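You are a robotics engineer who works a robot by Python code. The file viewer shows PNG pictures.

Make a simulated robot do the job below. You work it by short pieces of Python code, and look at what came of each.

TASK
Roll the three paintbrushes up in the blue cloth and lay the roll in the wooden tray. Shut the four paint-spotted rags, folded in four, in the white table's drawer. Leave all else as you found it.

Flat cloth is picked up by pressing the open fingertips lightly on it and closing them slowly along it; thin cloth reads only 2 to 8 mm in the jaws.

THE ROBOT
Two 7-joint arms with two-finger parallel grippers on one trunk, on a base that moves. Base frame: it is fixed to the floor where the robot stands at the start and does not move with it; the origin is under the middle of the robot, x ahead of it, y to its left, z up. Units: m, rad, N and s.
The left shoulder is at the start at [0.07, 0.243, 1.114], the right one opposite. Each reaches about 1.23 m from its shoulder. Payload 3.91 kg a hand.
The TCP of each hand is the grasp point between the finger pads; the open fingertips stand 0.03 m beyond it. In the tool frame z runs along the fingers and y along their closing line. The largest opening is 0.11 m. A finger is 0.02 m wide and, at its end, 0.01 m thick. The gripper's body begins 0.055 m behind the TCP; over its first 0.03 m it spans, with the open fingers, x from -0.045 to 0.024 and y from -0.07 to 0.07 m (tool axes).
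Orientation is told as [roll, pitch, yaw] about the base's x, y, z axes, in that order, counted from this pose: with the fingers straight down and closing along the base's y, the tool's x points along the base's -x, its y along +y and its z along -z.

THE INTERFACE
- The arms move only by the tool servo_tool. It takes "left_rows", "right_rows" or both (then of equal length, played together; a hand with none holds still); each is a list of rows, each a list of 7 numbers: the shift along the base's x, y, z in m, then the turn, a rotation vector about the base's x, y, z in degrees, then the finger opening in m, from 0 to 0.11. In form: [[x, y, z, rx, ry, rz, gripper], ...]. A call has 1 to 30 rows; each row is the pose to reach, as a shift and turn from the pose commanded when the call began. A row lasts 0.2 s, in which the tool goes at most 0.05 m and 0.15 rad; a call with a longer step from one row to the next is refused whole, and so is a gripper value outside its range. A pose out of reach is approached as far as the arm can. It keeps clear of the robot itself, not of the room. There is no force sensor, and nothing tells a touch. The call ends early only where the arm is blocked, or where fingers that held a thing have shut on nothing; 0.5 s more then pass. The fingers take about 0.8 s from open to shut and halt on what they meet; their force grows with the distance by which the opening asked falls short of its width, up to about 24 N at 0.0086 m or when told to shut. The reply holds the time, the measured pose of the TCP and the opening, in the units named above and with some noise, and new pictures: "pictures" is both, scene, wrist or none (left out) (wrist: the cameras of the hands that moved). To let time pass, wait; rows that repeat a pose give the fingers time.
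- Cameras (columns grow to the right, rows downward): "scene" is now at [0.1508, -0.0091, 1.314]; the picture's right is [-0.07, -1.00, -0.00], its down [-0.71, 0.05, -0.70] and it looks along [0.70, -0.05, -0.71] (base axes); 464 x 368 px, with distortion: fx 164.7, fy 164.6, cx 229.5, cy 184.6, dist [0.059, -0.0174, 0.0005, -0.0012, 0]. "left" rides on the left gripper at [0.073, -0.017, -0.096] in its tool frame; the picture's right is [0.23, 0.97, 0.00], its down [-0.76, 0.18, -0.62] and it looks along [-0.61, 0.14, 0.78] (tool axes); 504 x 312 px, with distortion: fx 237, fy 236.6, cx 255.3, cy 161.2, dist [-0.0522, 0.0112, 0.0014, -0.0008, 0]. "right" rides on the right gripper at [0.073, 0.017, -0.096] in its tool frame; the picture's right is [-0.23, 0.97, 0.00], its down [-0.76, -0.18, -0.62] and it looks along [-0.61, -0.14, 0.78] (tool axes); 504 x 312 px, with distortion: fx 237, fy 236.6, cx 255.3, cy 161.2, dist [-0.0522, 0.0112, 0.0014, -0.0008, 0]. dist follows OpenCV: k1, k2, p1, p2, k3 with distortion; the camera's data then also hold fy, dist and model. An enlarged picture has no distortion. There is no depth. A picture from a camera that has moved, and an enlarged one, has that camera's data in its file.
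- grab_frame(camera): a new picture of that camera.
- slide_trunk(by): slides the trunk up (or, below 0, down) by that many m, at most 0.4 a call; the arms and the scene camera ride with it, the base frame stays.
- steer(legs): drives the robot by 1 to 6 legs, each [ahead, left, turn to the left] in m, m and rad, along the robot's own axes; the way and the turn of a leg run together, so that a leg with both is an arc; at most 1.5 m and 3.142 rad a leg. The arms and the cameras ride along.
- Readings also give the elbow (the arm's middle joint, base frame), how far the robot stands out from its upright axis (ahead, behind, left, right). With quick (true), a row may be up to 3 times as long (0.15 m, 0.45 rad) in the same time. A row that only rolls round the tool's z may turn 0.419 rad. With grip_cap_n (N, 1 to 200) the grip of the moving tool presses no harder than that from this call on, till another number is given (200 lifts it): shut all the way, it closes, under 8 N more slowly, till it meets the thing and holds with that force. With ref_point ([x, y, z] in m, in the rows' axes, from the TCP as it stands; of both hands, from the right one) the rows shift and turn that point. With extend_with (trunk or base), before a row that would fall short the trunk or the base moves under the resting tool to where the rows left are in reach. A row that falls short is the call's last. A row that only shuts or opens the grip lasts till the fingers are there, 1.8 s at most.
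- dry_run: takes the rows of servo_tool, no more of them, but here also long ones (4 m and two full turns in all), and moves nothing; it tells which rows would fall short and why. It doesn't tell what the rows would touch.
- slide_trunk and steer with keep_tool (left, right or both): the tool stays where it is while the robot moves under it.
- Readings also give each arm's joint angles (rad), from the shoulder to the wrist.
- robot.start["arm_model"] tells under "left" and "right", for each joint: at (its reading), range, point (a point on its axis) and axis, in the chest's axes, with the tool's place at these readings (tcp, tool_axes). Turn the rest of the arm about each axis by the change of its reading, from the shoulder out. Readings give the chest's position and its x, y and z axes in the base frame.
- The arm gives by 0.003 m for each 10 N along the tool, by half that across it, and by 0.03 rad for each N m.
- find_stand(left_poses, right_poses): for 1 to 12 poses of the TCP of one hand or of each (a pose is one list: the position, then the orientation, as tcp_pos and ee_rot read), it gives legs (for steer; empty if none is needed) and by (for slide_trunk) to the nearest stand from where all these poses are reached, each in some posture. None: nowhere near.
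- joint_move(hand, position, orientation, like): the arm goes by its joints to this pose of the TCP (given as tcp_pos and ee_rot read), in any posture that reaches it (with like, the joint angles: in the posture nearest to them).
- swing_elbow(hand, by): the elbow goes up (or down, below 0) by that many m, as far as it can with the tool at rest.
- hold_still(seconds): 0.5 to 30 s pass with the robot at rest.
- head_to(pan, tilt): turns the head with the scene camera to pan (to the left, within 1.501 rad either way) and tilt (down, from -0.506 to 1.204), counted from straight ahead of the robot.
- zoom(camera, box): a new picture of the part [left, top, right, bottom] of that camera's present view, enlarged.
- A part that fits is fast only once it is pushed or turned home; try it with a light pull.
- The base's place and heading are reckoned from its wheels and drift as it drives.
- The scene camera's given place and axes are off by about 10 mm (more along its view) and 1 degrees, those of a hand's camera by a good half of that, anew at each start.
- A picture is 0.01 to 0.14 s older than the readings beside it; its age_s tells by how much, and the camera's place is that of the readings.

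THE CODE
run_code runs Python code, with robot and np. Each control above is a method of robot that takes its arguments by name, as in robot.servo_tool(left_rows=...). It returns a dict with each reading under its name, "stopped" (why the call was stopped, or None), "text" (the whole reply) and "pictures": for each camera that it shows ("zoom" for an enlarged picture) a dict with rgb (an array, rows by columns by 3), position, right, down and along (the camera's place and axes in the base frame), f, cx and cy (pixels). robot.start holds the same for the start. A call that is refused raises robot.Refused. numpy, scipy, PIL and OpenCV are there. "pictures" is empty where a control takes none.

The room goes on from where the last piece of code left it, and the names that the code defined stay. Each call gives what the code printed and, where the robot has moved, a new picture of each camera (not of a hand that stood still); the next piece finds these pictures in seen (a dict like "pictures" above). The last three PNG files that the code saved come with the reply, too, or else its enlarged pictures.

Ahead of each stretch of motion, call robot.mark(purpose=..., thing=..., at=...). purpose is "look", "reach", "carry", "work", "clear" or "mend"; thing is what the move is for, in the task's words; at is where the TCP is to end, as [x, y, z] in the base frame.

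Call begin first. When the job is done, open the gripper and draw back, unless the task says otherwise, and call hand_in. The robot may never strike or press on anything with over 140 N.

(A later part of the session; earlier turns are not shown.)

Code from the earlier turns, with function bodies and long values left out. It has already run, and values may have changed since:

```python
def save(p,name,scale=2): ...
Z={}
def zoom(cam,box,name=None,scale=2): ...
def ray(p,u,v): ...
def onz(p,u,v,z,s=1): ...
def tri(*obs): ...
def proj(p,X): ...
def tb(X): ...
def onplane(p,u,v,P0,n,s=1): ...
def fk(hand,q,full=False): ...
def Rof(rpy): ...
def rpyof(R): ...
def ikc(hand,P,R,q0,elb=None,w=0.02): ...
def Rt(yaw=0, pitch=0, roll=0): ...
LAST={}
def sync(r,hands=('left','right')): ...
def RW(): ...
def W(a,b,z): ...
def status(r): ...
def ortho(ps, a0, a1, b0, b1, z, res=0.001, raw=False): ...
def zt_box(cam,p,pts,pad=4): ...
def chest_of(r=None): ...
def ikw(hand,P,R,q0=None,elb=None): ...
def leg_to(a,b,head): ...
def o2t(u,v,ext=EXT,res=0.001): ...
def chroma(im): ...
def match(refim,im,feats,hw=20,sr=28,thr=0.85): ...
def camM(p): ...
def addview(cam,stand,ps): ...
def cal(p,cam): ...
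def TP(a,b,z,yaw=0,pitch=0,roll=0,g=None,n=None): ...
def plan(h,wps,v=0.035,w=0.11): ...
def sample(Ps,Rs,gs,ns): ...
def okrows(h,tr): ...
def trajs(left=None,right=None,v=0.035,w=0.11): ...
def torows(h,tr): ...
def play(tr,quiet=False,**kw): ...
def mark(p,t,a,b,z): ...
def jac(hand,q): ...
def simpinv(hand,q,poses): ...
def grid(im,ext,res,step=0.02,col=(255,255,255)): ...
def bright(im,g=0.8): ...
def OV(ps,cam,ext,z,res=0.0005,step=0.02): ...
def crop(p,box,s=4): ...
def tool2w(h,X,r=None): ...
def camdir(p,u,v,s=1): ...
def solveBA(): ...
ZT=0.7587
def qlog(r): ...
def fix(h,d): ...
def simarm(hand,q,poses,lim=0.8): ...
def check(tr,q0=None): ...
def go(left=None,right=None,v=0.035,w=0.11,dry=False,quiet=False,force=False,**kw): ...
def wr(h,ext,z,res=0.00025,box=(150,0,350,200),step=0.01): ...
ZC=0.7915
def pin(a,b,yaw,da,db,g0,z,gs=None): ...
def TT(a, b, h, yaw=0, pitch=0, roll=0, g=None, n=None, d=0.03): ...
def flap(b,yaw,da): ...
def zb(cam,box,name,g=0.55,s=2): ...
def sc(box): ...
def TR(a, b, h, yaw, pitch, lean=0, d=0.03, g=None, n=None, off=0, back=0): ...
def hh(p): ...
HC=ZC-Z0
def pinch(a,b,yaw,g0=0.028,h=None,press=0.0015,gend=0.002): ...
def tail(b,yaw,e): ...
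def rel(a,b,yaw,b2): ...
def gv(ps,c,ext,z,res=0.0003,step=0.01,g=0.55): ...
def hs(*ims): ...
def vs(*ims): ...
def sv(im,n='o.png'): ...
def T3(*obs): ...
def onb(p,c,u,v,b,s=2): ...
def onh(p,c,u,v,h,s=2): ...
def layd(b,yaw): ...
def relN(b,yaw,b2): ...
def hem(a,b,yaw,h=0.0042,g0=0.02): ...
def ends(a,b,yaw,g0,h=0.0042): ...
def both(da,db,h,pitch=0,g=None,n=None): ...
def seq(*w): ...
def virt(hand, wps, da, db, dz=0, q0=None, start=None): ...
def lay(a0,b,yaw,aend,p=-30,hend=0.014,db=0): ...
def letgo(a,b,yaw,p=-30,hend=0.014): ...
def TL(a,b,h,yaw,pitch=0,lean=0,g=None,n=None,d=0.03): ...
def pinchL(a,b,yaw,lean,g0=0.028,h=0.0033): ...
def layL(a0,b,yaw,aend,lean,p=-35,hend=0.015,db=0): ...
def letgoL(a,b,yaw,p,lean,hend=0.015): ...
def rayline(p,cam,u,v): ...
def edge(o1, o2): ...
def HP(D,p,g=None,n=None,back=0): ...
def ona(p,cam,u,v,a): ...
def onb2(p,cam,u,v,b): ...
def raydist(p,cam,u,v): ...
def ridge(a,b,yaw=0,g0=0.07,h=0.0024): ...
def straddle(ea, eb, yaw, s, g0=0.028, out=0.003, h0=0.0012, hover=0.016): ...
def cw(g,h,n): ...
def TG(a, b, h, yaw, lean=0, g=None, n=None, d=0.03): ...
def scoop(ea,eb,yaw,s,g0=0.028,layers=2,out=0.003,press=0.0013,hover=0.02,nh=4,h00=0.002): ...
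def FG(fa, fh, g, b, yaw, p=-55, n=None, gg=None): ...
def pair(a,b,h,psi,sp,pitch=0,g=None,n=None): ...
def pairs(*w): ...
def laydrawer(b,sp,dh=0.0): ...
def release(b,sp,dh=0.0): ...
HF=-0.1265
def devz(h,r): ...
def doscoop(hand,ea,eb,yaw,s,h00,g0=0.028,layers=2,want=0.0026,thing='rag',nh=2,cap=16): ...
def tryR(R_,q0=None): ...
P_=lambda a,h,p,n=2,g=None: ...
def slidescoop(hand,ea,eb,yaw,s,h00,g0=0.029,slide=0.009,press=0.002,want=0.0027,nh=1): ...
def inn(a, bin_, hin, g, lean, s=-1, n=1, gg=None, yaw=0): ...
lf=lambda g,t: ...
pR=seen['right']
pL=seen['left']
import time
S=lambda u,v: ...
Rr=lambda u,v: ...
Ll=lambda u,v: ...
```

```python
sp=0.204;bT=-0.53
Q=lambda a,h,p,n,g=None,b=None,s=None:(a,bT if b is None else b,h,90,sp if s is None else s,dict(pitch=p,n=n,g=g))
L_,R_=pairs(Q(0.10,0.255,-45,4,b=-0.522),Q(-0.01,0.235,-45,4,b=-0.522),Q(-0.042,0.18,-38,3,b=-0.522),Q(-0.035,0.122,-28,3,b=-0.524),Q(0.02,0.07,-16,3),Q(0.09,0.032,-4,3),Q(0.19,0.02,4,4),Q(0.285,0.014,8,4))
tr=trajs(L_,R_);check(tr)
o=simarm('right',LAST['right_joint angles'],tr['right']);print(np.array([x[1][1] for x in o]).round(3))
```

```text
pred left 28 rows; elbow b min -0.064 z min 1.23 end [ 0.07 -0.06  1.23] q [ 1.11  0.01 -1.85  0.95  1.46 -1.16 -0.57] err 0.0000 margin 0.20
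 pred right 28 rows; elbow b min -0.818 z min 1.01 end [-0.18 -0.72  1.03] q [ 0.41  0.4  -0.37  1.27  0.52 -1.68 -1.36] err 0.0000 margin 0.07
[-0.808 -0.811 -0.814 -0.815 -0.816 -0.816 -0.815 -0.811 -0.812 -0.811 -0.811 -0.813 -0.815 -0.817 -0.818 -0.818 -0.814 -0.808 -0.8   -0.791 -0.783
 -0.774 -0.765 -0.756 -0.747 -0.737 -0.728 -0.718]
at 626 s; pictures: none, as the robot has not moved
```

```python
L_,R_=pairs(Q(0.10,0.25,-40,4,b=-0.522),Q(0.0,0.232,-38,4,b=-0.522),Q(-0.035,0.215,-35,2,b=-0.52),Q(-0.04,0.17,-33,2,b=-0.52),Q(-0.035,0.122,-28,2,b=-0.522),Q(0.02,0.07,-16,3,b=-0.527),Q(0.09,0.032,-4,3),Q(0.19,0.02,4,4),Q(0.285,0.014,8,4))
tr=trajs(L_,R_);ok=check(tr)
o=simarm('right',LAST['right_joint angles'],tr['right']);print(np.array([x[1][1] for x in o]).round(3))
r=go(L_,R_,dry=True)
```

```text
pred left 28 rows; elbow b min -0.065 z min 1.23 end [ 0.07 -0.06  1.23] q [ 1.11  0.01 -1.86  0.95  1.46 -1.15 -0.57] err 0.0000 margin 0.29
 pred right 28 rows; elbow b min -0.827 z min 1.01 end [-0.18 -0.72  1.03] q [ 0.41  0.4  -0.37  1.27  0.52 -1.69 -1.36] err 0.0000 margin 0.06
[-0.809 -0.813 -0.818 -0.821 -0.824 -0.826 -0.827 -0.827 -0.827 -0.826 -0.823 -0.818 -0.816 -0.815 -0.816 -0.815 -0.812 -0.806 -0.799 -0.79  -0.782
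 -0.774 -0.765 -0.755 -0.746 -0.737 -0.727 -0.717]
 pred left 28 rows; elbow b min -0.065 z min 1.23 end [ 0.07 -0.06  1.23] q [ 1.11  0.01 -1.86  0.95  1.46 -1.15 -0.57] err 0.0000 margin 0.29
 pred right 28 rows; elbow b min -0.827 z min 1.01 end [-0.18 -0.72  1.03] q [ 0.41  0.4  -0.37  1.27  0.52 -1.69 -1.36] err 0.0000 margin 0.06
28 rows every row is in reach
at 626 s; pictures: scene
```

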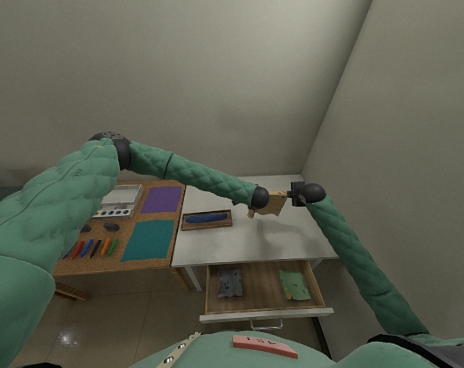

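```python
mark('work','tan rag',0.285,bT-sp/2,ZT+0.044)
L_,R_=pairs(Q(0.10,0.25,-45,4,b=-0.52),Q(0.0,0.232,-44,4,b=-0.52),Q(-0.035,0.213,-42,2,b=-0.52),Q(-0.04,0.17,-36,2,b=-0.52),Q(-0.035,0.122,-28,2,b=-0.522),Q(0.02,0.07,-16,3,b=-0.527),Q(0.09,0.03,-5,3),Q(0.19,0.018,0,4),Q(0.285,0.013,2,4))
r=go(L_,R_,pictures='both')
p=zb('scene',[228,190,308,255],'t0',0.8,2)
sv(gv([p],'scene',(0.02,0.34,-0.70,-0.38),ZT+0.002,0.0004,0.02,0.8),'o.png')
```

```text
pred left 28 rows; elbow b min -0.050 z min 1.24 end [ 0.07 -0.05  1.24] q [ 1.12  0.04 -1.88  1.03  1.35 -1.09 -0.46] err 0.0000 margin 0.21
 pred right 28 rows; elbow b min -0.817 z min 1.01 end [-0.2  -0.72  1.03] q [ 0.36  0.41 -0.35  1.34  0.5  -1.6  -1.35] err 0.0000 margin 0.07
t 632.0 stopped None
left tb [ 0.2853 -0.4296  0.7997] dev [-0.7 -1.6 -2. ] rdev [ 0.1  0.2 -0.2] g 0.0028 elb [ 0.07 -0.04  1.24] q [ 1.13  0.05 -1.88  1.07  1.34 -1.1  -0.44]
right tb [ 0.2878 -0.6315  0.8018] dev [1.7 0.5 0.1] rdev [ 0.1  0.  -0.1] g 0.0016 elb [-0.21 -0.72  1.02] q [ 0.35  0.41 -0.35  1.37  0.49 -1.61 -1.34]
chest [0.2427, -0.1704, 1.482] out [0.84, 0.27, 0.32, 0.54]
at 632 s; pictures: scene, right, left, t0.png, o.png
```

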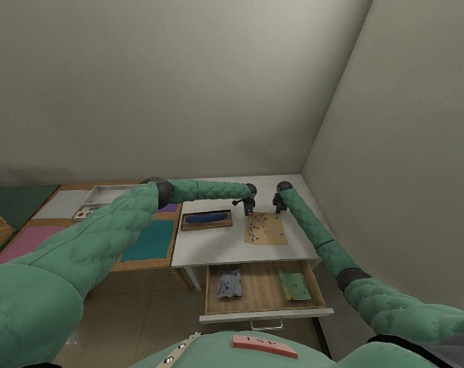

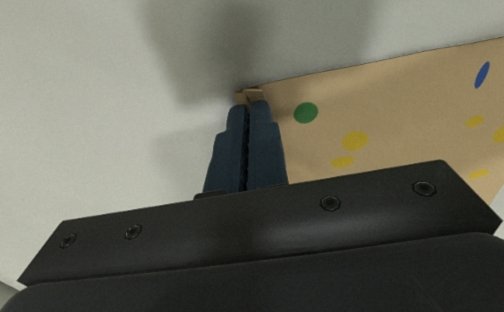

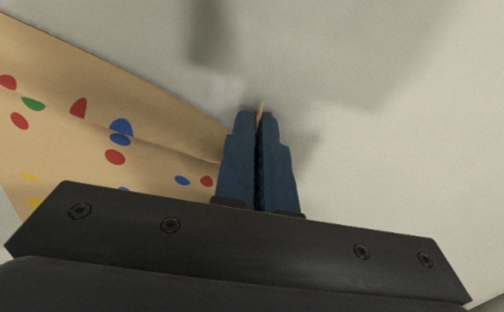

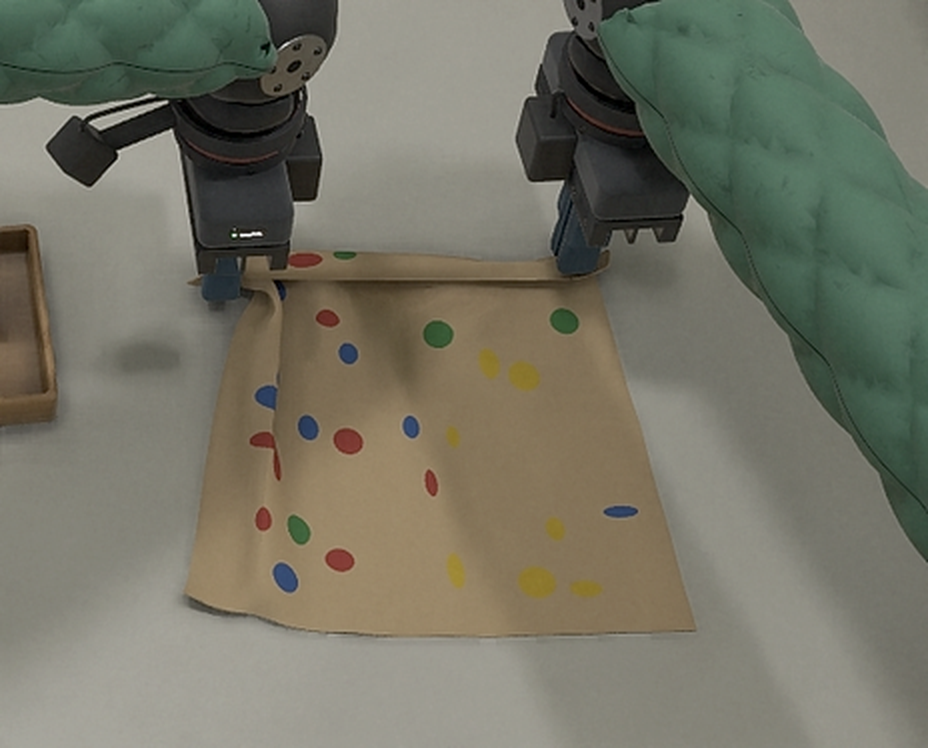

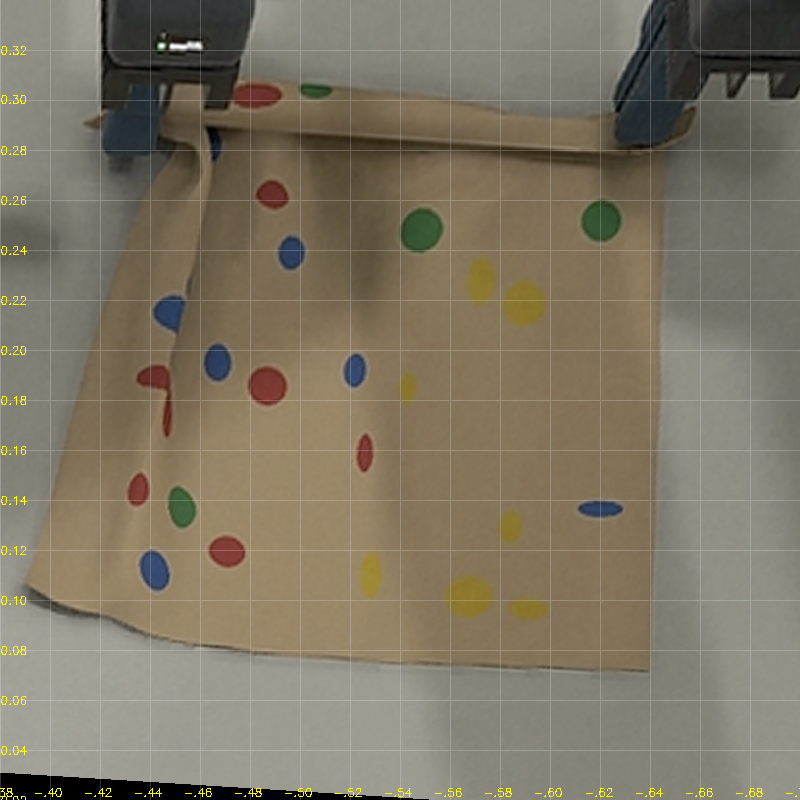

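```python
mark('clear','tan rag',0.31,bT-sp/2,ZT+0.09)
L_,R_=pairs(Q(0.285,0.011,2,1,g=0.014),Q(0.287,0.009,1,1,g=0.02),Q(0.312,0.009,0,2,g=0.02,s=0.21),Q(0.322,0.02,0,1,g=0.02,s=0.212),Q(0.315,0.06,-2,2,g=0.028,s=0.212))
r=go(L_,R_,pictures='both')
p=zb('scene',[228,190,308,255],'t0',0.8,2)
sv(gv([p],'scene',(0.04,0.36,-0.69,-0.37),ZT+0.002,0.0004,0.02,0.8),'o.png')
```

```text
pred left 7 rows; elbow b min -0.059 z min 1.23 end [ 0.09 -0.03  1.27] q [ 1.19  0.07 -1.88  1.11  1.31 -1.1  -0.41] err 0.0000 margin 0.42
 pred right 7 rows; elbow b min -0.731 z min 1.02 end [-0.18 -0.73  1.03] q [ 0.39  0.42 -0.33  1.39  0.49 -1.61 -1.35] err 0.0000 margin 0.39
t 634.5 stopped None
left tb [ 0.3136 -0.424   0.8484] dev [-0.3  0.  -0.3] rdev [ 0.   0.3 -0.3] g 0.0278 elb [ 0.09 -0.03  1.27] q [ 1.19  0.08 -1.88  1.13  1.31 -1.1  -0.4 ]
right tb [ 0.3143 -0.6361  0.8484] dev [ 0.3 -0.1 -0.3] rdev [0.2 0.2 0. ] g 0.0276 elb [-0.19 -0.73  1.04] q [ 0.38  0.43 -0.34  1.41  0.5  -1.62 -1.34]
chest [0.2416, -0.1705, 1.4831] out [0.85, 0.27, 0.34, 0.55]
at 634 s; pictures: scene, right, left, t0.png, o.png
```

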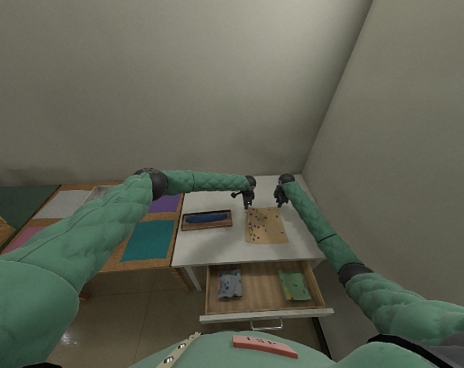

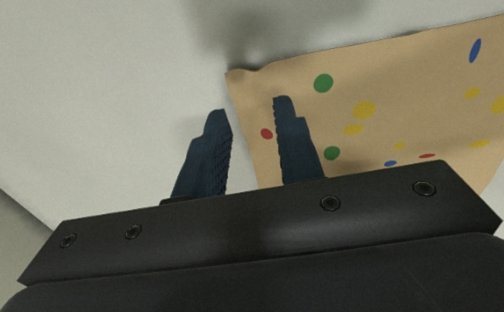

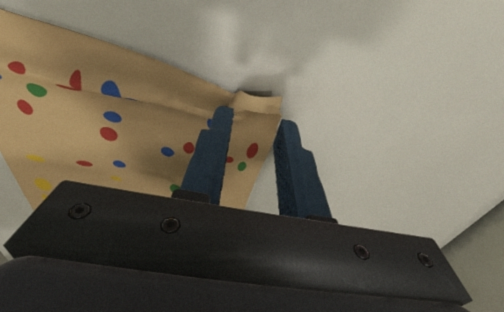

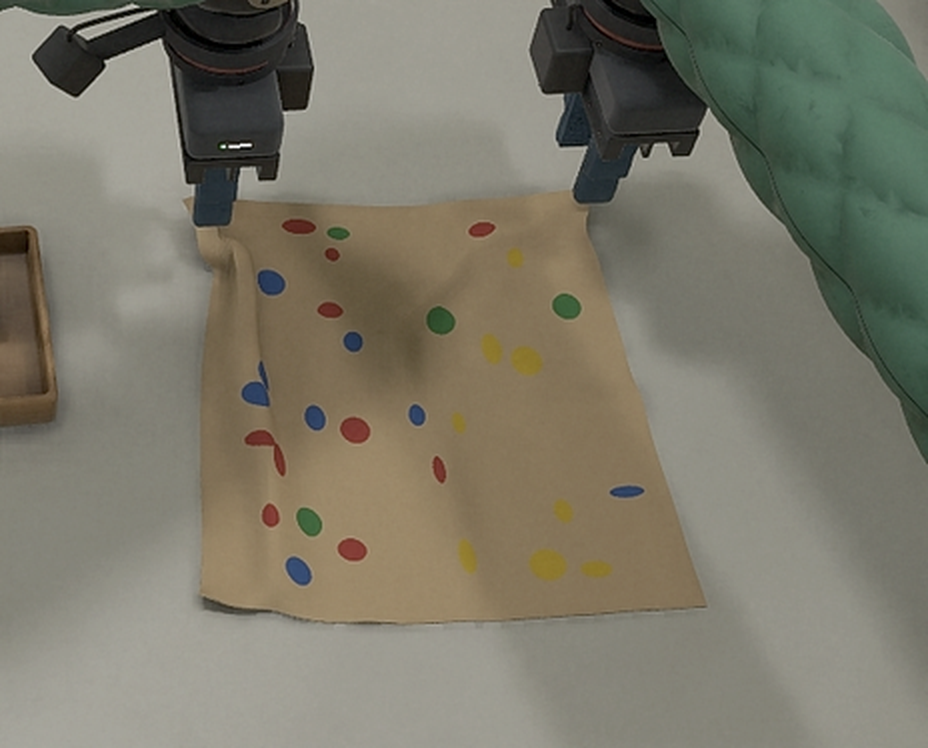

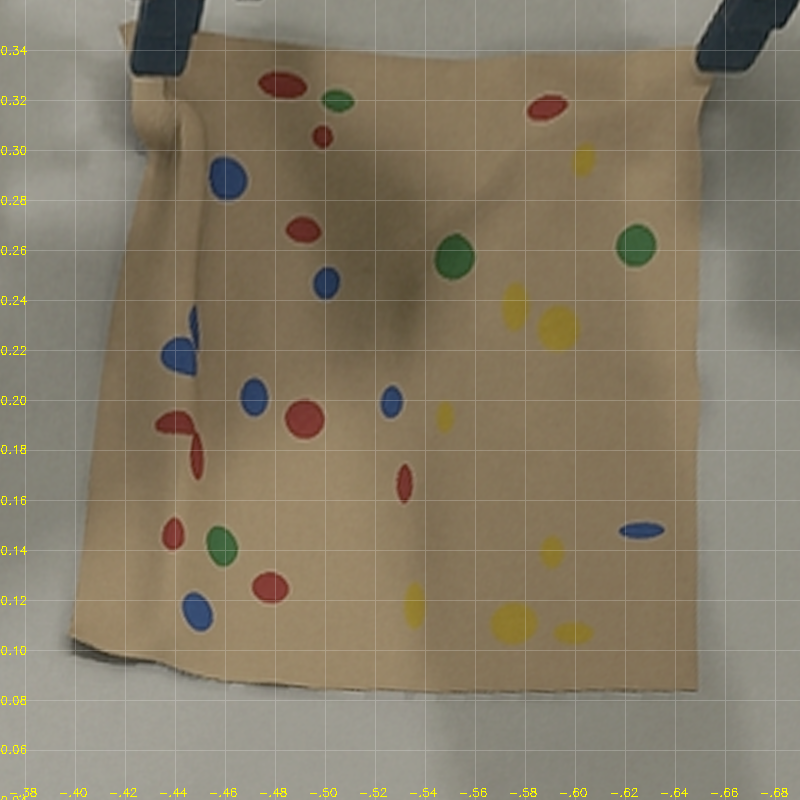

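```python
la,ra,rb=0.218,0.213,-0.621
mark('reach','tan rag',ra,rb,ZC)
hp=HC-0.0015
L_=[TT(0.25,-0.425,0.042,-90,0,g=0.028,n=3),TT(la,-0.425,0.014,-90,n=2),TT(la,-0.425,hp,-90,n=2)]
R_=[TT(0.25,-0.626,0.042,90,0,g=0.028,n=3),TT(ra,rb,0.014,90,n=2),TT(ra,rb,hp,90,n=2)]
r=go(L_,R_,quiet=True,grip_cap_n=9);dl,dr=devz('left',r),devz('right',r);print('touch',dl,dr)
hl=hp+float(np.clip(dl-0.0012,-0.001,0.001));hr=hp+float(np.clip(dr-0.0015,-0.001,0.001))
L_=[TT(la,-0.408,hl,-90,n=2)]+[TT(la,-0.408,hl,-90,g=g,n=1) for g in (0.021,0.014,0.0,0.0)]+[TT(la,-0.408,0.004,-90,n=1)]
R_=[TT(ra,rb,hr,90,n=2)]+[TT(ra,rb,hr,90,g=g,n=1) for g in (0.021,0.014,0.0,0.0)]+[TT(ra,rb,0.004,90,n=1)]
r=go(L_,R_,pictures='both')
p=zb('scene',[228,190,308,255],'t0',0.8,1)
```

```text
pred left 7 rows; elbow b min -0.026 z min 1.23 end [ 0.07 -0.02  1.23] q [ 1.12  0.1  -1.94  1.24  1.23 -1.06 -0.26] err 0.0000 margin 0.49
 pred right 7 rows; elbow b min -0.746 z min 1.01 end [-0.27 -0.74  1.01] q [ 0.2   0.45 -0.33  1.53  0.48 -1.58 -1.29] err 0.0000 margin 0.37
touch 0.0019000000000000128 0.0012999999999999678
 pred left 7 rows; elbow b min -0.007 z min 1.23 end [ 0.07 -0.    1.24] q [ 1.12  0.13 -1.94  1.26  1.23 -1.06 -0.26] err 0.0000 margin 0.52
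 pred right 7 rows; elbow b min -0.742 z min 1.01 end [-0.27 -0.74  1.01] q [ 0.21  0.44 -0.33  1.53  0.48 -1.59 -1.29] err 0.0000 margin 0.42
t 640.7 stopped None
left tb [ 0.2181 -0.4083  0.7922] dev [ 0.1 -0.3 -0.5] rdev [ 0.2  0.2 -0.2] g 0.0024 elb [0.07 0.   1.24] q [ 1.13  0.13 -1.93  1.29  1.22 -1.07 -0.25]
right tb [ 0.2134 -0.6212  0.7925] dev [ 0.4 -0.2 -0.2] rdev [ 0.3  0.1 -0.2] g 0.0024 elb [-0.28 -0.74  1.01] q [ 0.2   0.45 -0.32  1.55  0.48 -1.6  -1.28]
chest [0.2402, -0.1709, 1.482] out [0.76, 0.27, 0.37, 0.56]
at 641 s; pictures: scene, right, left, t0.png
```

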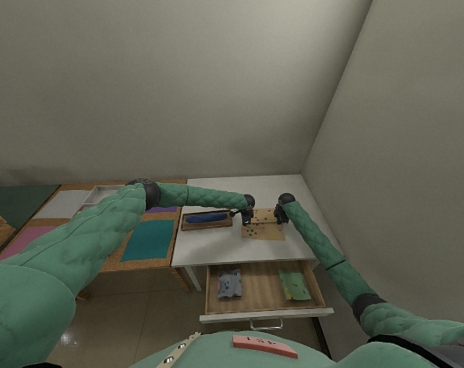

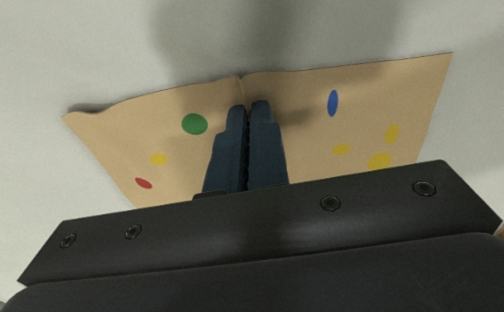

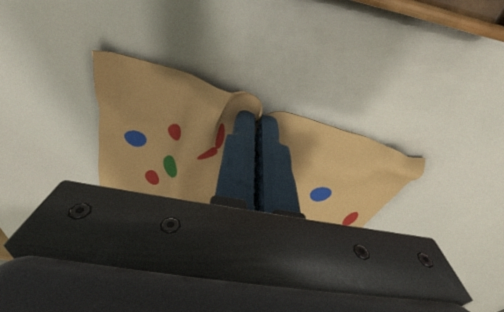

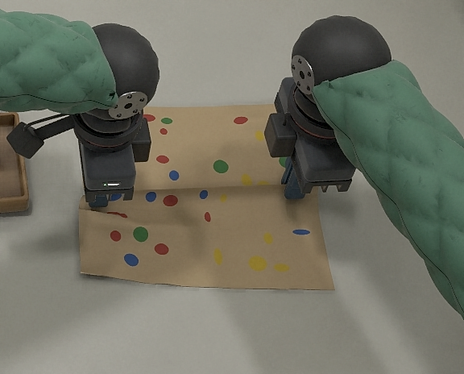

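```python
sp=0.214;bT=-0.565
mark('carry','tan rag',-0.04,bT-sp/2,ZT+0.09)
L_,R_=pairs((0.2155,-0.515,0.06,88.8,0.2135,dict(pitch=-4,n=3)),(0.213,-0.518,0.132,89.5,sp,dict(pitch=-15,n=4)),(0.13,-0.53,0.14,90,sp,dict(pitch=-24,n=4)),(0.02,-0.548,0.136,90,sp,dict(pitch=-30,n=4)),(-0.035,-0.56,0.11,90,sp,dict(pitch=-25,n=3)),(-0.04,bT,0.06,90,sp,dict(pitch=-16,n=3)))
r=go(L_,R_,pictures='both')
a1=zb('right',[190,0,350,200],'gr',0.7,1);a2=zb('left',[170,0,330,200],'gl',0.7,1)
zb('scene',[225,215,325,300],'g0',0.8,1)
```

```text
pred left 21 rows; elbow b min -0.027 z min 1.21 end [ 0.06 -0.02  1.21] q [ 1.08  0.09 -2.07  1.84  0.66 -1.37  0.49] err 0.0000 margin 0.48
 pred right 21 rows; elbow b min -0.843 z min 1.01 end [-0.57 -0.84  1.08] q [-0.47  0.64 -0.08  2.14  0.41 -1.28 -1.17] err 0.0000 margin 0.26
Traceback (most recent call last):
  File "code244", line 4, in <module>
    r=go(L_,R_,pictures='both')
  File "code22", line 25, in go
    if not ok and not force: raise RuntimeError('elbow near wall')
                             ^^^^^^^^^^^^^^^^^^^^^^^^^^^^^^^^^^^^^
RuntimeError: elbow near wall
at 641 s; pictures: none, as the robot has not moved
```

```python
r=robot.swing_elbow(hand='right',by=-0.035);LAST.update(r);print(tb(np.array(r['right_elbow'])),r['right_grip_width'])
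r=go(L_,R_,pictures='both')
a1=zb('right',[190,0,350,200],'gr',0.7,1);a2=zb('left',[170,0,330,200],'gl',0.7,1)
zb('scene',[225,215,325,300],'g0',0.8,1)
```

```text
[-0.2927 -0.6672  0.975 ] 0.0024
 pred left 21 rows; elbow b min -0.027 z min 1.21 end [ 0.06 -0.02  1.21] q [ 1.08  0.08 -2.08  1.84  0.66 -1.37  0.49] err 0.0000 margin 0.47
 pred right 21 rows; elbow b min -0.719 z min 0.97 end [-0.6  -0.72  1.02] q [-0.46  0.37  0.09  2.14  0.34 -1.39 -1.45] err 0.0000 margin 0.26
t 646.4 stopped None
left tb [-0.0474 -0.4581  0.847 ] dev [ 0.9 -0.1 -0.5] rdev [ 0.   0.1 -0.1] g 0.0022 elb [ 0.06 -0.02  1.21] q [ 1.08  0.09 -2.07  1.84  0.65 -1.37  0.49]
right tb [-0.0479 -0.672   0.8472] dev [ 0.4 -0.  -0.3] rdev [-0.   0.2  0.2] g 0.0024 elb [-0.6  -0.71  1.01] q [-0.46  0.36  0.1   2.14  0.33 -1.4  -1.46]
chest [0.2357, -0.1735, 1.4828] out [0.64, 0.27, 0.34, 0.52]
at 648 s; pictures: scene, right, left, gr.png, gl.png, g0.png
```

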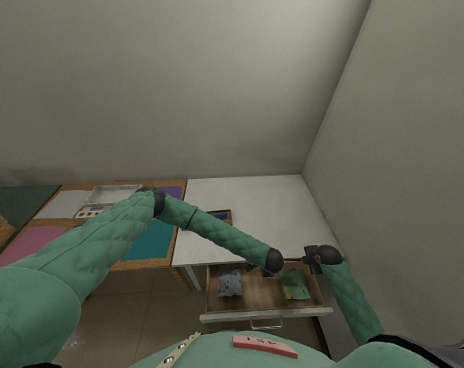

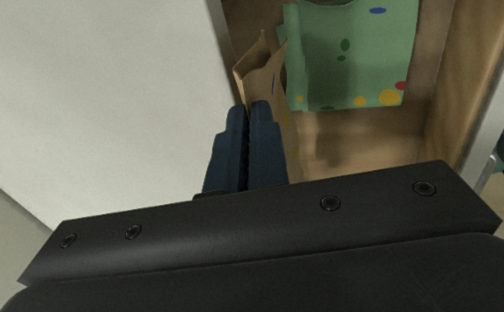

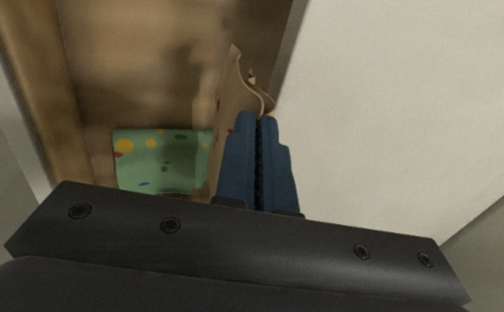

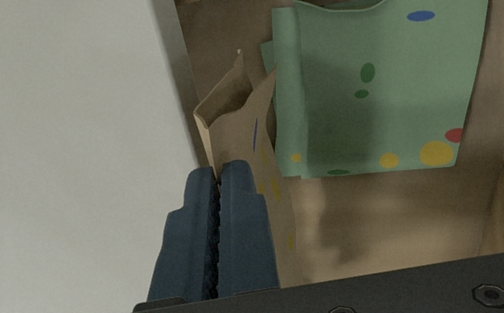

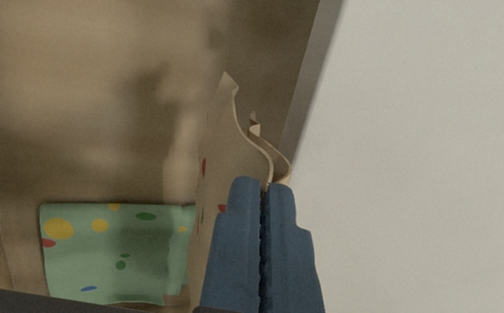

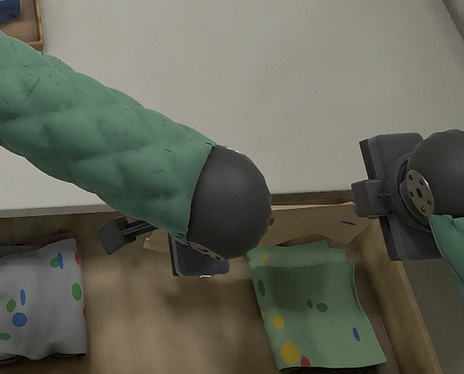

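```python
mark('carry','tan rag',-0.14,bT-sp/2,ZT-0.07)
P_=lambda a,h,p,n=2,g=None:(a,bT,h,90,sp,dict(pitch=p,n=n,g=g))
L_,R_=pairs(P_(-0.026,0.014,-10),P_(-0.038,-0.007,-10),P_(-0.064,-0.023,-10),P_(-0.09,-0.047,-9),P_(-0.114,-0.071,-6),P_(-0.133,-0.09,-4),P_(-0.142,-0.099,-3))
r=go(L_,R_,pictures='both')
zb('scene',[235,245,335,325],'g0',0.8,2)
```

```text
pred left 14 rows; elbow b min -0.040 z min 1.12 end [-0.01 -0.04  1.12] q [ 0.86  0.05 -2.14  1.59  0.7  -1.15  0.4 ] err 0.0000 margin 0.42
 pred right 14 rows; elbow b min -0.715 z min 1.00 end [-0.63 -0.7   1.02] q [-0.52  0.33  0.03  1.88  0.3  -1.3  -1.49] err 0.0000 margin 0.46
t 650.9 stopped None
left tb [-0.1428 -0.4581  0.6891] dev [ 0.8 -0.1 -0.6] rdev [ 0.1  0.1 -0.1] g 0.002 elb [-0.01 -0.04  1.12] q [ 0.86  0.05 -2.14  1.6   0.7  -1.16  0.4 ]
right tb [-0.1435 -0.6722  0.6891] dev [ 0.1 -0.2 -0.6] rdev [ 0.1 -0.1 -0.2] g 0.0024 elb [-0.64 -0.7   1.02] q [-0.53  0.33  0.03  1.89  0.3  -1.3  -1.49]
chest [0.2339, -0.1739, 1.4829] out [0.57, 0.27, 0.33, 0.5]
at 651 s; pictures: scene, right, left, g0.png
```

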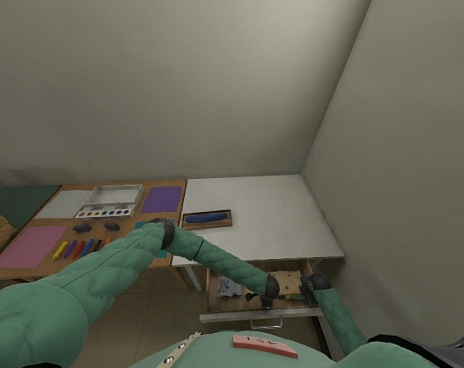

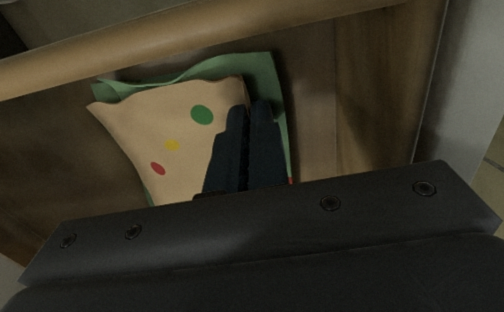

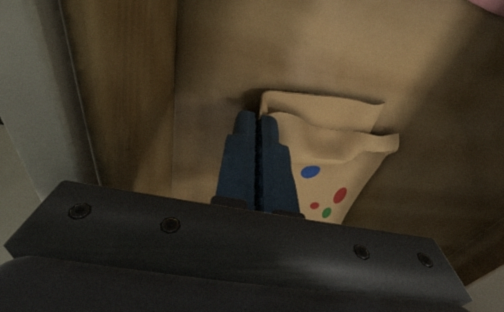

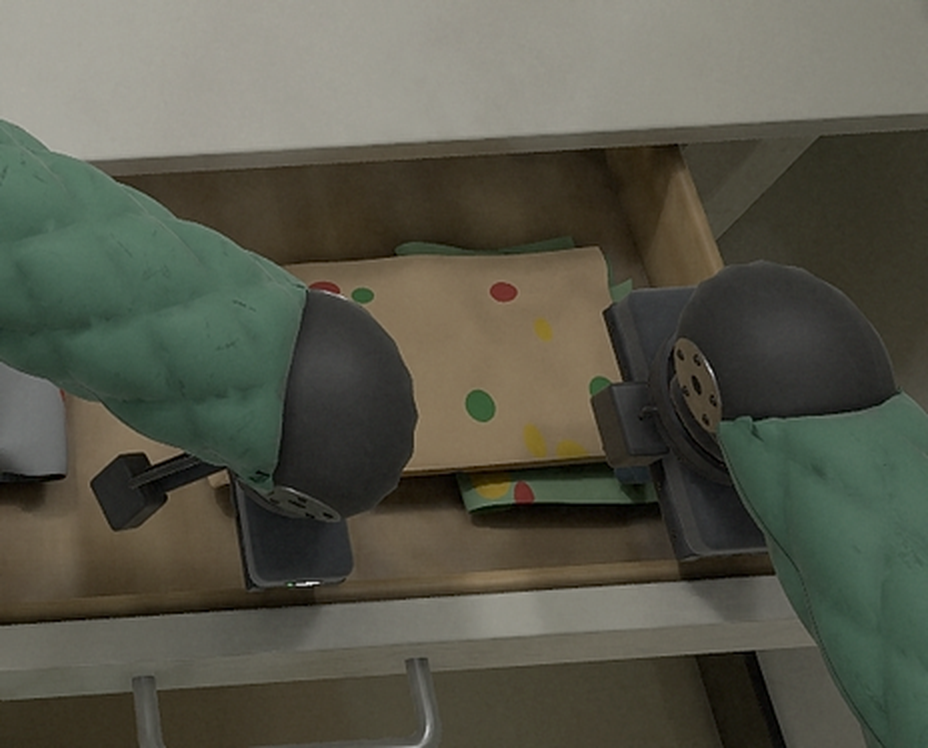

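```python
mark('clear','tan rag',-0.153,bT-sp/2,ZT-0.04)
L_,R_=pairs(P_(-0.142,-0.099,-3,1,0.016),P_(-0.145,-0.097,-3,1,0.024),P_(-0.153,-0.066,-4,3,0.026))
r=go(L_,R_,quiet=True)
mark('reach','tan rag',-0.09,-0.455,ZT+HF+0.09)
L_=[TT(-0.135,-0.425,0.0,-90,-5,n=2),TT(-0.04,-0.32,0.07,-90,-6,n=4),TT(0.10,-0.235,0.115,-90,-6,n=5),TT(0.11,-0.23,0.115,-90,-6,n=2)]
R_=[TT(-0.148,-0.668,-0.045,80,-4,n=2),TT(-0.122,-0.615,-0.035,48,-2,n=4),TT(-0.097,-0.505,-0.045,12,0,n=5),TG(-0.092,-0.456,HF+0.06,0,2,g=0.034,n=2)]
r=go(L_,R_,pictures='both')
zb('scene',[235,245,335,325],'g0',0.8,1)
pr=r['pictures']['right'];pz=zb('right',[140,0,340,160],'gr',0.6,1);a1=zb('left',[20,90,160,220],'gl',0.6,2)
sv(gv([pr,pz],'right',(-0.17,0.01,-0.73,-0.40),ZT+HF+0.002,0.0003,0.01,0.6),'o.png')
```

```text
pred left 5 rows; elbow b min -0.039 z min 1.12 end [-0.01 -0.03  1.13] q [ 0.88  0.06 -2.13  1.68  0.69 -1.21  0.44] err 0.0000 margin 0.42
 pred right 5 rows; elbow b min -0.703 z min 1.02 end [-0.65 -0.7   1.03] q [-0.56  0.34  0.05  1.96  0.31 -1.33 -1.48] err 0.0000 margin 0.55
 pred left 13 rows; elbow b min -0.017 z min 1.15 end [0.05 0.2  1.34] q [ 1.31  0.51 -2.08  1.9   0.98 -1.08  0.05] err 0.0000 margin 0.44
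 pred right 13 rows; elbow b min -0.692 z min 0.98 end [-0.58 -0.36  0.99] q [-0.4  -0.3   0.1   1.92 -0.27 -1.48 -0.19] err 0.0000 margin 0.10
t 657.1 stopped None
left tb [ 0.1071 -0.2299  0.9022] dev [ 0.2  0.1 -1.3] rdev [-0.2  0.1 -0.1] g 0.0272 elb [0.05 0.2  1.34] q [ 1.32  0.51 -2.08  1.92  0.97 -1.09  0.07]
right tb [-0.0913 -0.4532  0.723 ] dev [0.7 1.8 0.8] rdev [-0.  -0.   0.1] g 0.0342 elb [-0.59 -0.49  0.97] q [-0.41 -0.04 -0.1   1.93 -0.12 -1.53  0.08]
chest [0.234, -0.1676, 1.4827] out [0.65, 0.27, 0.57, 0.31]
at 657 s; pictures: scene, right, left, gr.png, gl.png, o.png
```

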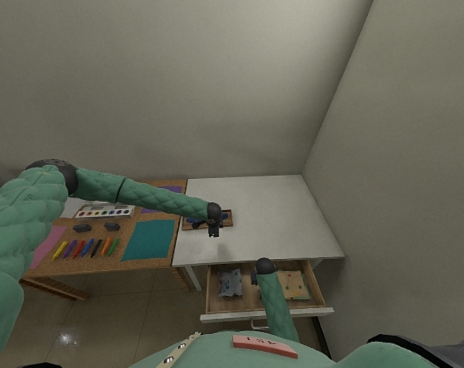

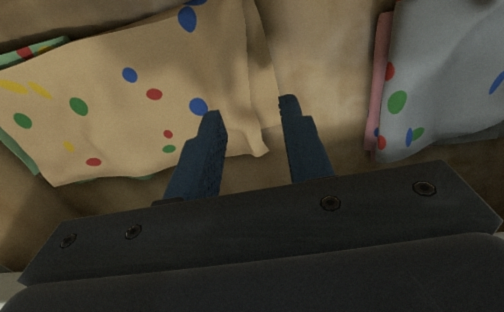

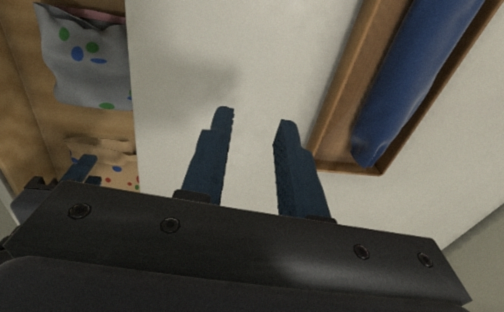

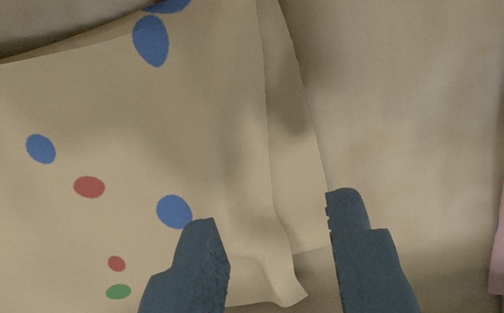

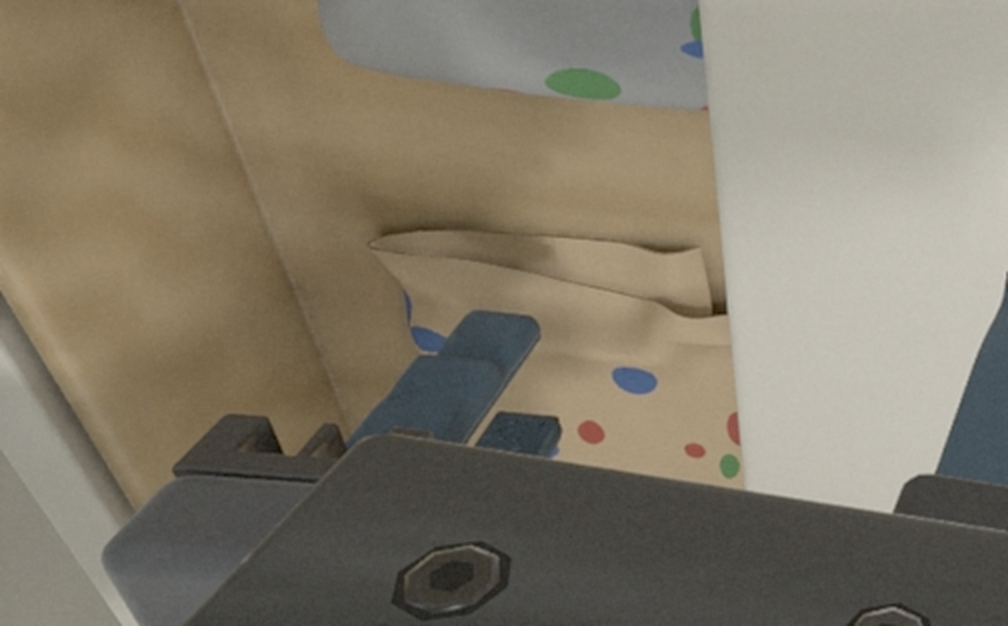

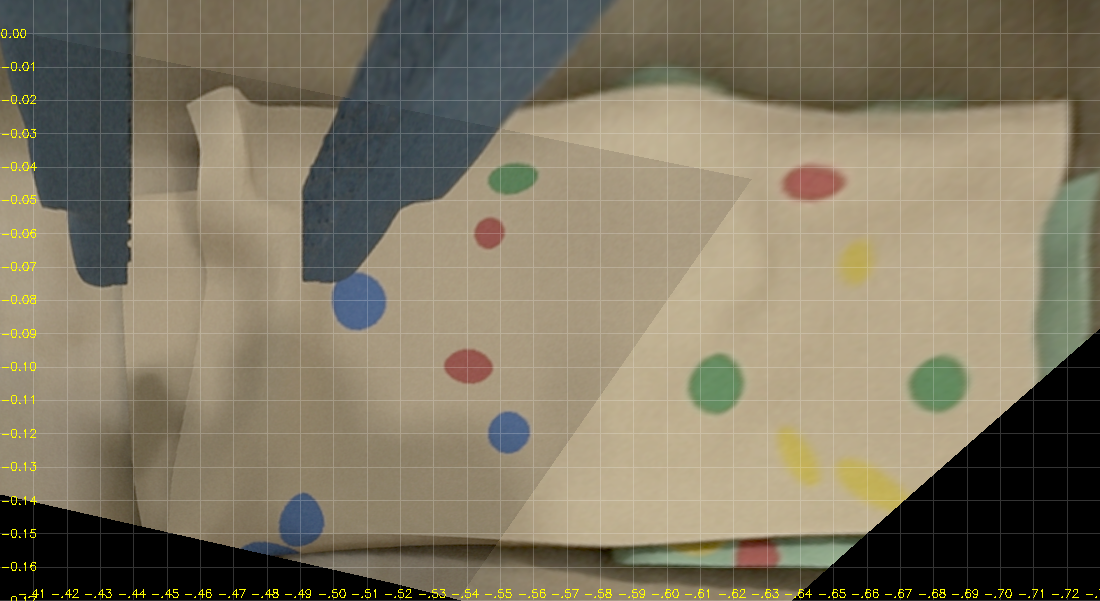

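```python
a_=-0.10;bi=-0.470;hi=HF+0.0004
mark('reach','tan rag',a_,-0.468,ZT+HF+0.032)
r=go(None,[inn(a_,bi,HF+0.02,0.036,-2,s=1,n=2),inn(a_,bi,hi,0.036,lf(0.036,0.0018),s=1,n=3)],quiet=True,grip_cap_n=16);d=devz('right',r);print('touch',d)
hi+=float(np.clip(d-0.0028,-0.0015,0.001))
R_=[inn(a_,bi,hi,g,lf(g,t),s=1,n=1) for g,t in ((0.031,0.0017),(0.025,0.0012),(0.019,0.001),(0.014,0.001),(0.009,0.001))]+[inn(a_,bi,hi+0.0015,0.005,lf(0.005,0.001),s=1,n=1,gg=0.0)]
r=go(None,R_,quiet=True);print(r['right_grip_width'])
mark('work','tan rag',-0.094,-0.675,ZT+HF+0.064)
r=go(None,[TG(a_,bi+0.002,HF+0.006,0,5,n=1),TG(a_,-0.476,HF+0.045,0,4,n=3)],pictures='wrist')
pz=zb('right',[120,0,360,170],'gr',0.6,2);a1=zb('left',[20,100,160,230],'gl',0.6,2)
```

```text
pred right 5 rows; elbow b min -0.491 z min 0.97 end [-0.58 -0.49  0.97] q [-0.39 -0.04 -0.1   1.79 -0.12 -1.41  0.1 ] err 0.0000 margin 0.36
touch 0.0026728076306659077
 pred right 6 rows; elbow b min -0.497 z min 0.97 end [-0.58 -0.5   0.97] q [-0.39 -0.03 -0.1   1.79 -0.15 -1.41  0.11] err 0.0000 margin 0.36
0.0032
 pred right 4 rows; elbow b min -0.502 z min 0.97 end [-0.59 -0.5   0.97] q [-0.41 -0.02 -0.09  1.9  -0.12 -1.5   0.09] err 0.0000 margin 0.37
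t 662.4 stopped None
left tb [ 0.107  -0.2301  0.9024] dev [ 0.2 -0.1 -1.1] rdev [-0.2  0.1 -0.1] g 0.0272 elb [0.05 0.2  1.34] q [ 1.32  0.51 -2.08  1.92  0.97 -1.09  0.07]
right tb [-0.0995 -0.4738  0.7068] dev [ 0.5  0.1 -0.3] rdev [-0.1 -0.   0.1] g 0.0032 elb [-0.6  -0.5   0.97] q [-0.42 -0.02 -0.09  1.91 -0.13 -1.49  0.09]
chest [0.2339, -0.168, 1.4827] out [0.65, 0.27, 0.57, 0.31]
at 663 s; pictures: scene, right, gr.png, gl.png
```

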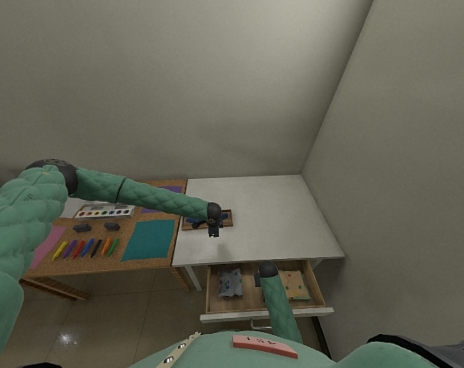

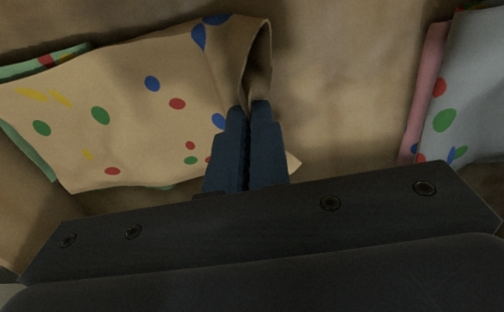

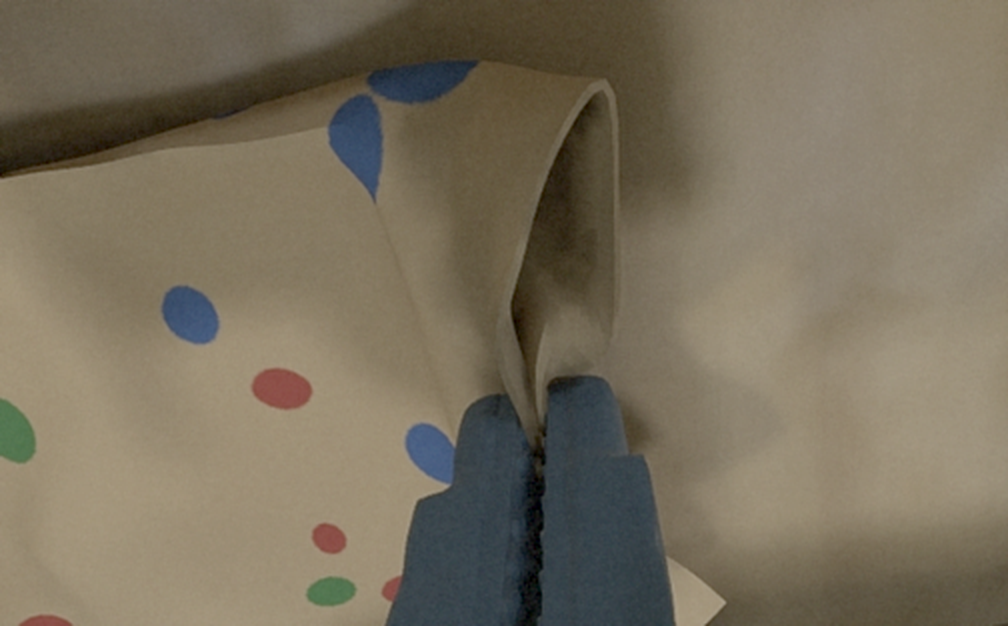

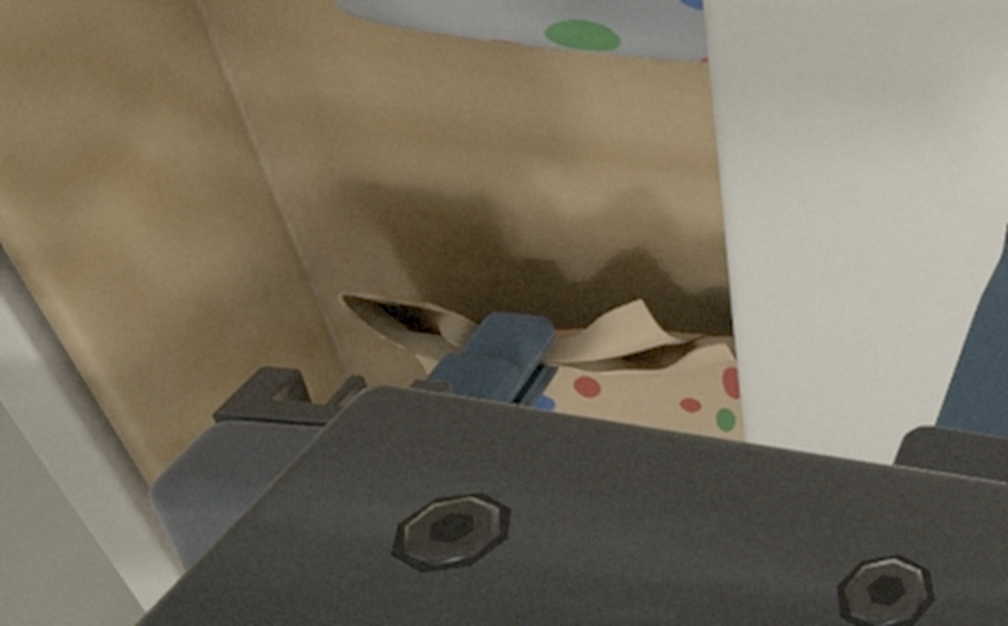

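```python
R_=[TG(-0.10,-0.498,HF+0.071,0,3,n=2),TG(-0.099,-0.535,HF+0.091,0,0,n=2),TG(-0.099,-0.583,HF+0.095,0,-3,n=2),TG(-0.098,-0.627,HF+0.081,0,-5,n=2),TG(-0.097,-0.657,HF+0.057,0,-7,n=2),TG(-0.097,-0.672,HF+0.036,0,-7,n=2)]
r=go(None,R_,pictures='wrist')
pz=zb('right',[140,0,420,200],'gr',0.6,2)
sv(gv([pz],'right',(-0.18,0.0,-0.73,-0.54),ZT+HF+0.012,0.0003,0.01,0.6),'o.png');zb('scene',[265,255,325,315],'g0',0.7,1)
```

```text
pred right 12 rows; elbow b min -0.609 z min 0.97 end [-0.58 -0.61  0.98] q [-0.39  0.15  0.21  1.81  0.35 -1.48 -0.18] err 0.0000 margin 0.39
t 666.1 stopped None
left tb [ 0.1071 -0.2313  0.9025] dev [ 0.2 -1.3 -1. ] rdev [-0.1  0.1 -0.1] g 0.0272 elb [0.05 0.2  1.34] q [ 1.32  0.51 -2.08  1.92  0.97 -1.09  0.07]
right tb [-0.0961 -0.6755  0.6983] dev [0.9 0.2 0.3] rdev [0.1 0.2 0.1] g 0.0032 elb [-0.59 -0.61  0.98] q [-0.4   0.15  0.21  1.83  0.35 -1.48 -0.18]
chest [0.2348, -0.1697, 1.4831] out [0.65, 0.27, 0.57, 0.48]
at 666 s; pictures: scene, right, gr.png, o.png, g0.png
```

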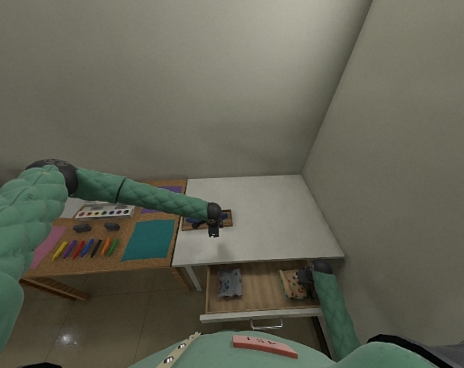

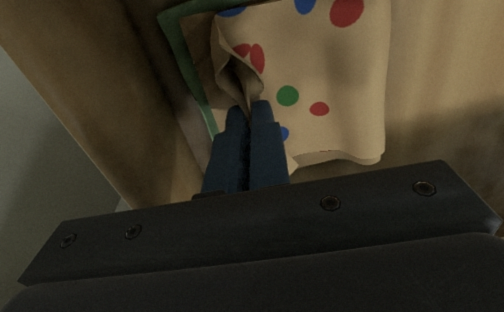

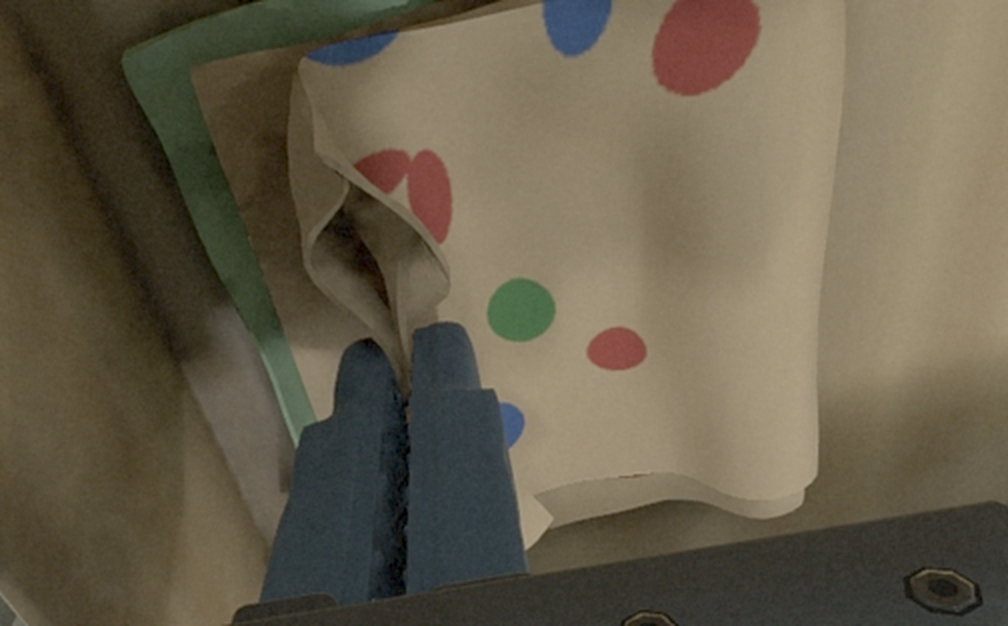

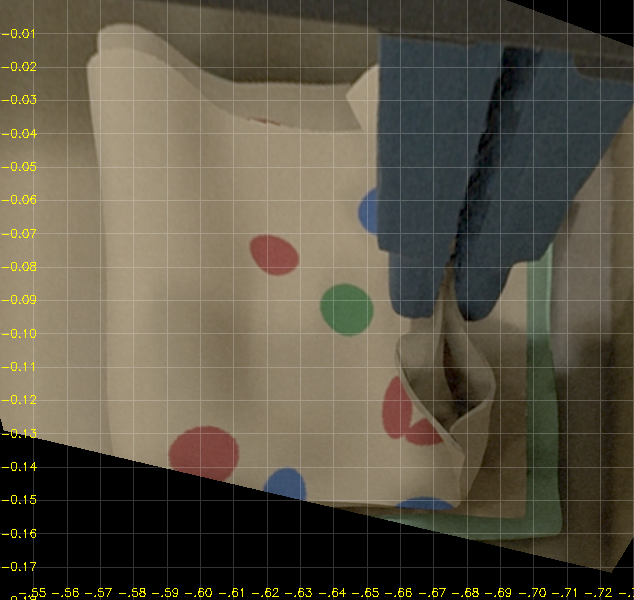

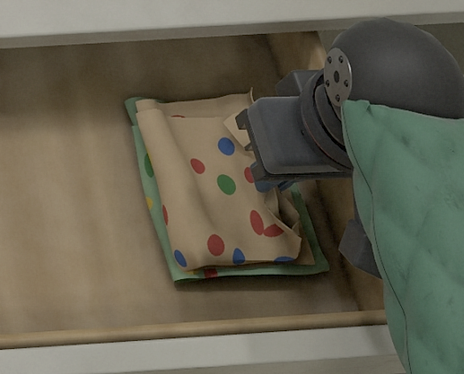

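```python
mark('clear','tan rag',-0.11,-0.66,ZT+0.02)
R1=[TG(-0.097,-0.672,HF+0.036,0,-7,g=0.016,n=1),TG(-0.097,-0.675,HF+0.037,0,-4,g=0.018,n=1),TG(-0.096,-0.686,HF+0.043,0,0,g=0.018,n=2),TG(-0.096,-0.683,HF+0.085,0,0,g=0.022,n=2)]
r=go(None,R1,pictures='wrist')
pz=zb('right',[140,0,400,190],'gr',0.6,2)
sv(gv([pz],'right',(-0.18,0.0,-0.73,-0.54),ZT+HF+0.014,0.0003,0.01,0.6),'o.png');zb('scene',[265,255,325,315],'g0',0.7,2)
```

```text
pred right 6 rows; elbow b min -0.616 z min 0.98 end [-0.59 -0.62  0.98] q [-0.41  0.17  0.19  1.93  0.23 -1.55 -0.12] err 0.0000 margin 0.45
t 668.1 stopped None
left tb [ 0.107  -0.2311  0.9025] dev [ 0.1 -1.1 -1. ] rdev [-0.1  0.1 -0.1] g 0.0272 elb [0.05 0.2  1.34] q [ 1.32  0.51 -2.08  1.92  0.97 -1.09  0.07]
right tb [-0.095  -0.6826  0.7469] dev [ 1.   0.4 -0.3] rdev [0.2 0.2 0.1] g 0.0222 elb [-0.59 -0.62  0.98] q [-0.42  0.17  0.19  1.94  0.24 -1.56 -0.11]
chest [0.2344, -0.1696, 1.4831] out [0.65, 0.27, 0.57, 0.46]
at 668 s; pictures: scene, right, gr.png, o.png, g0.png
```

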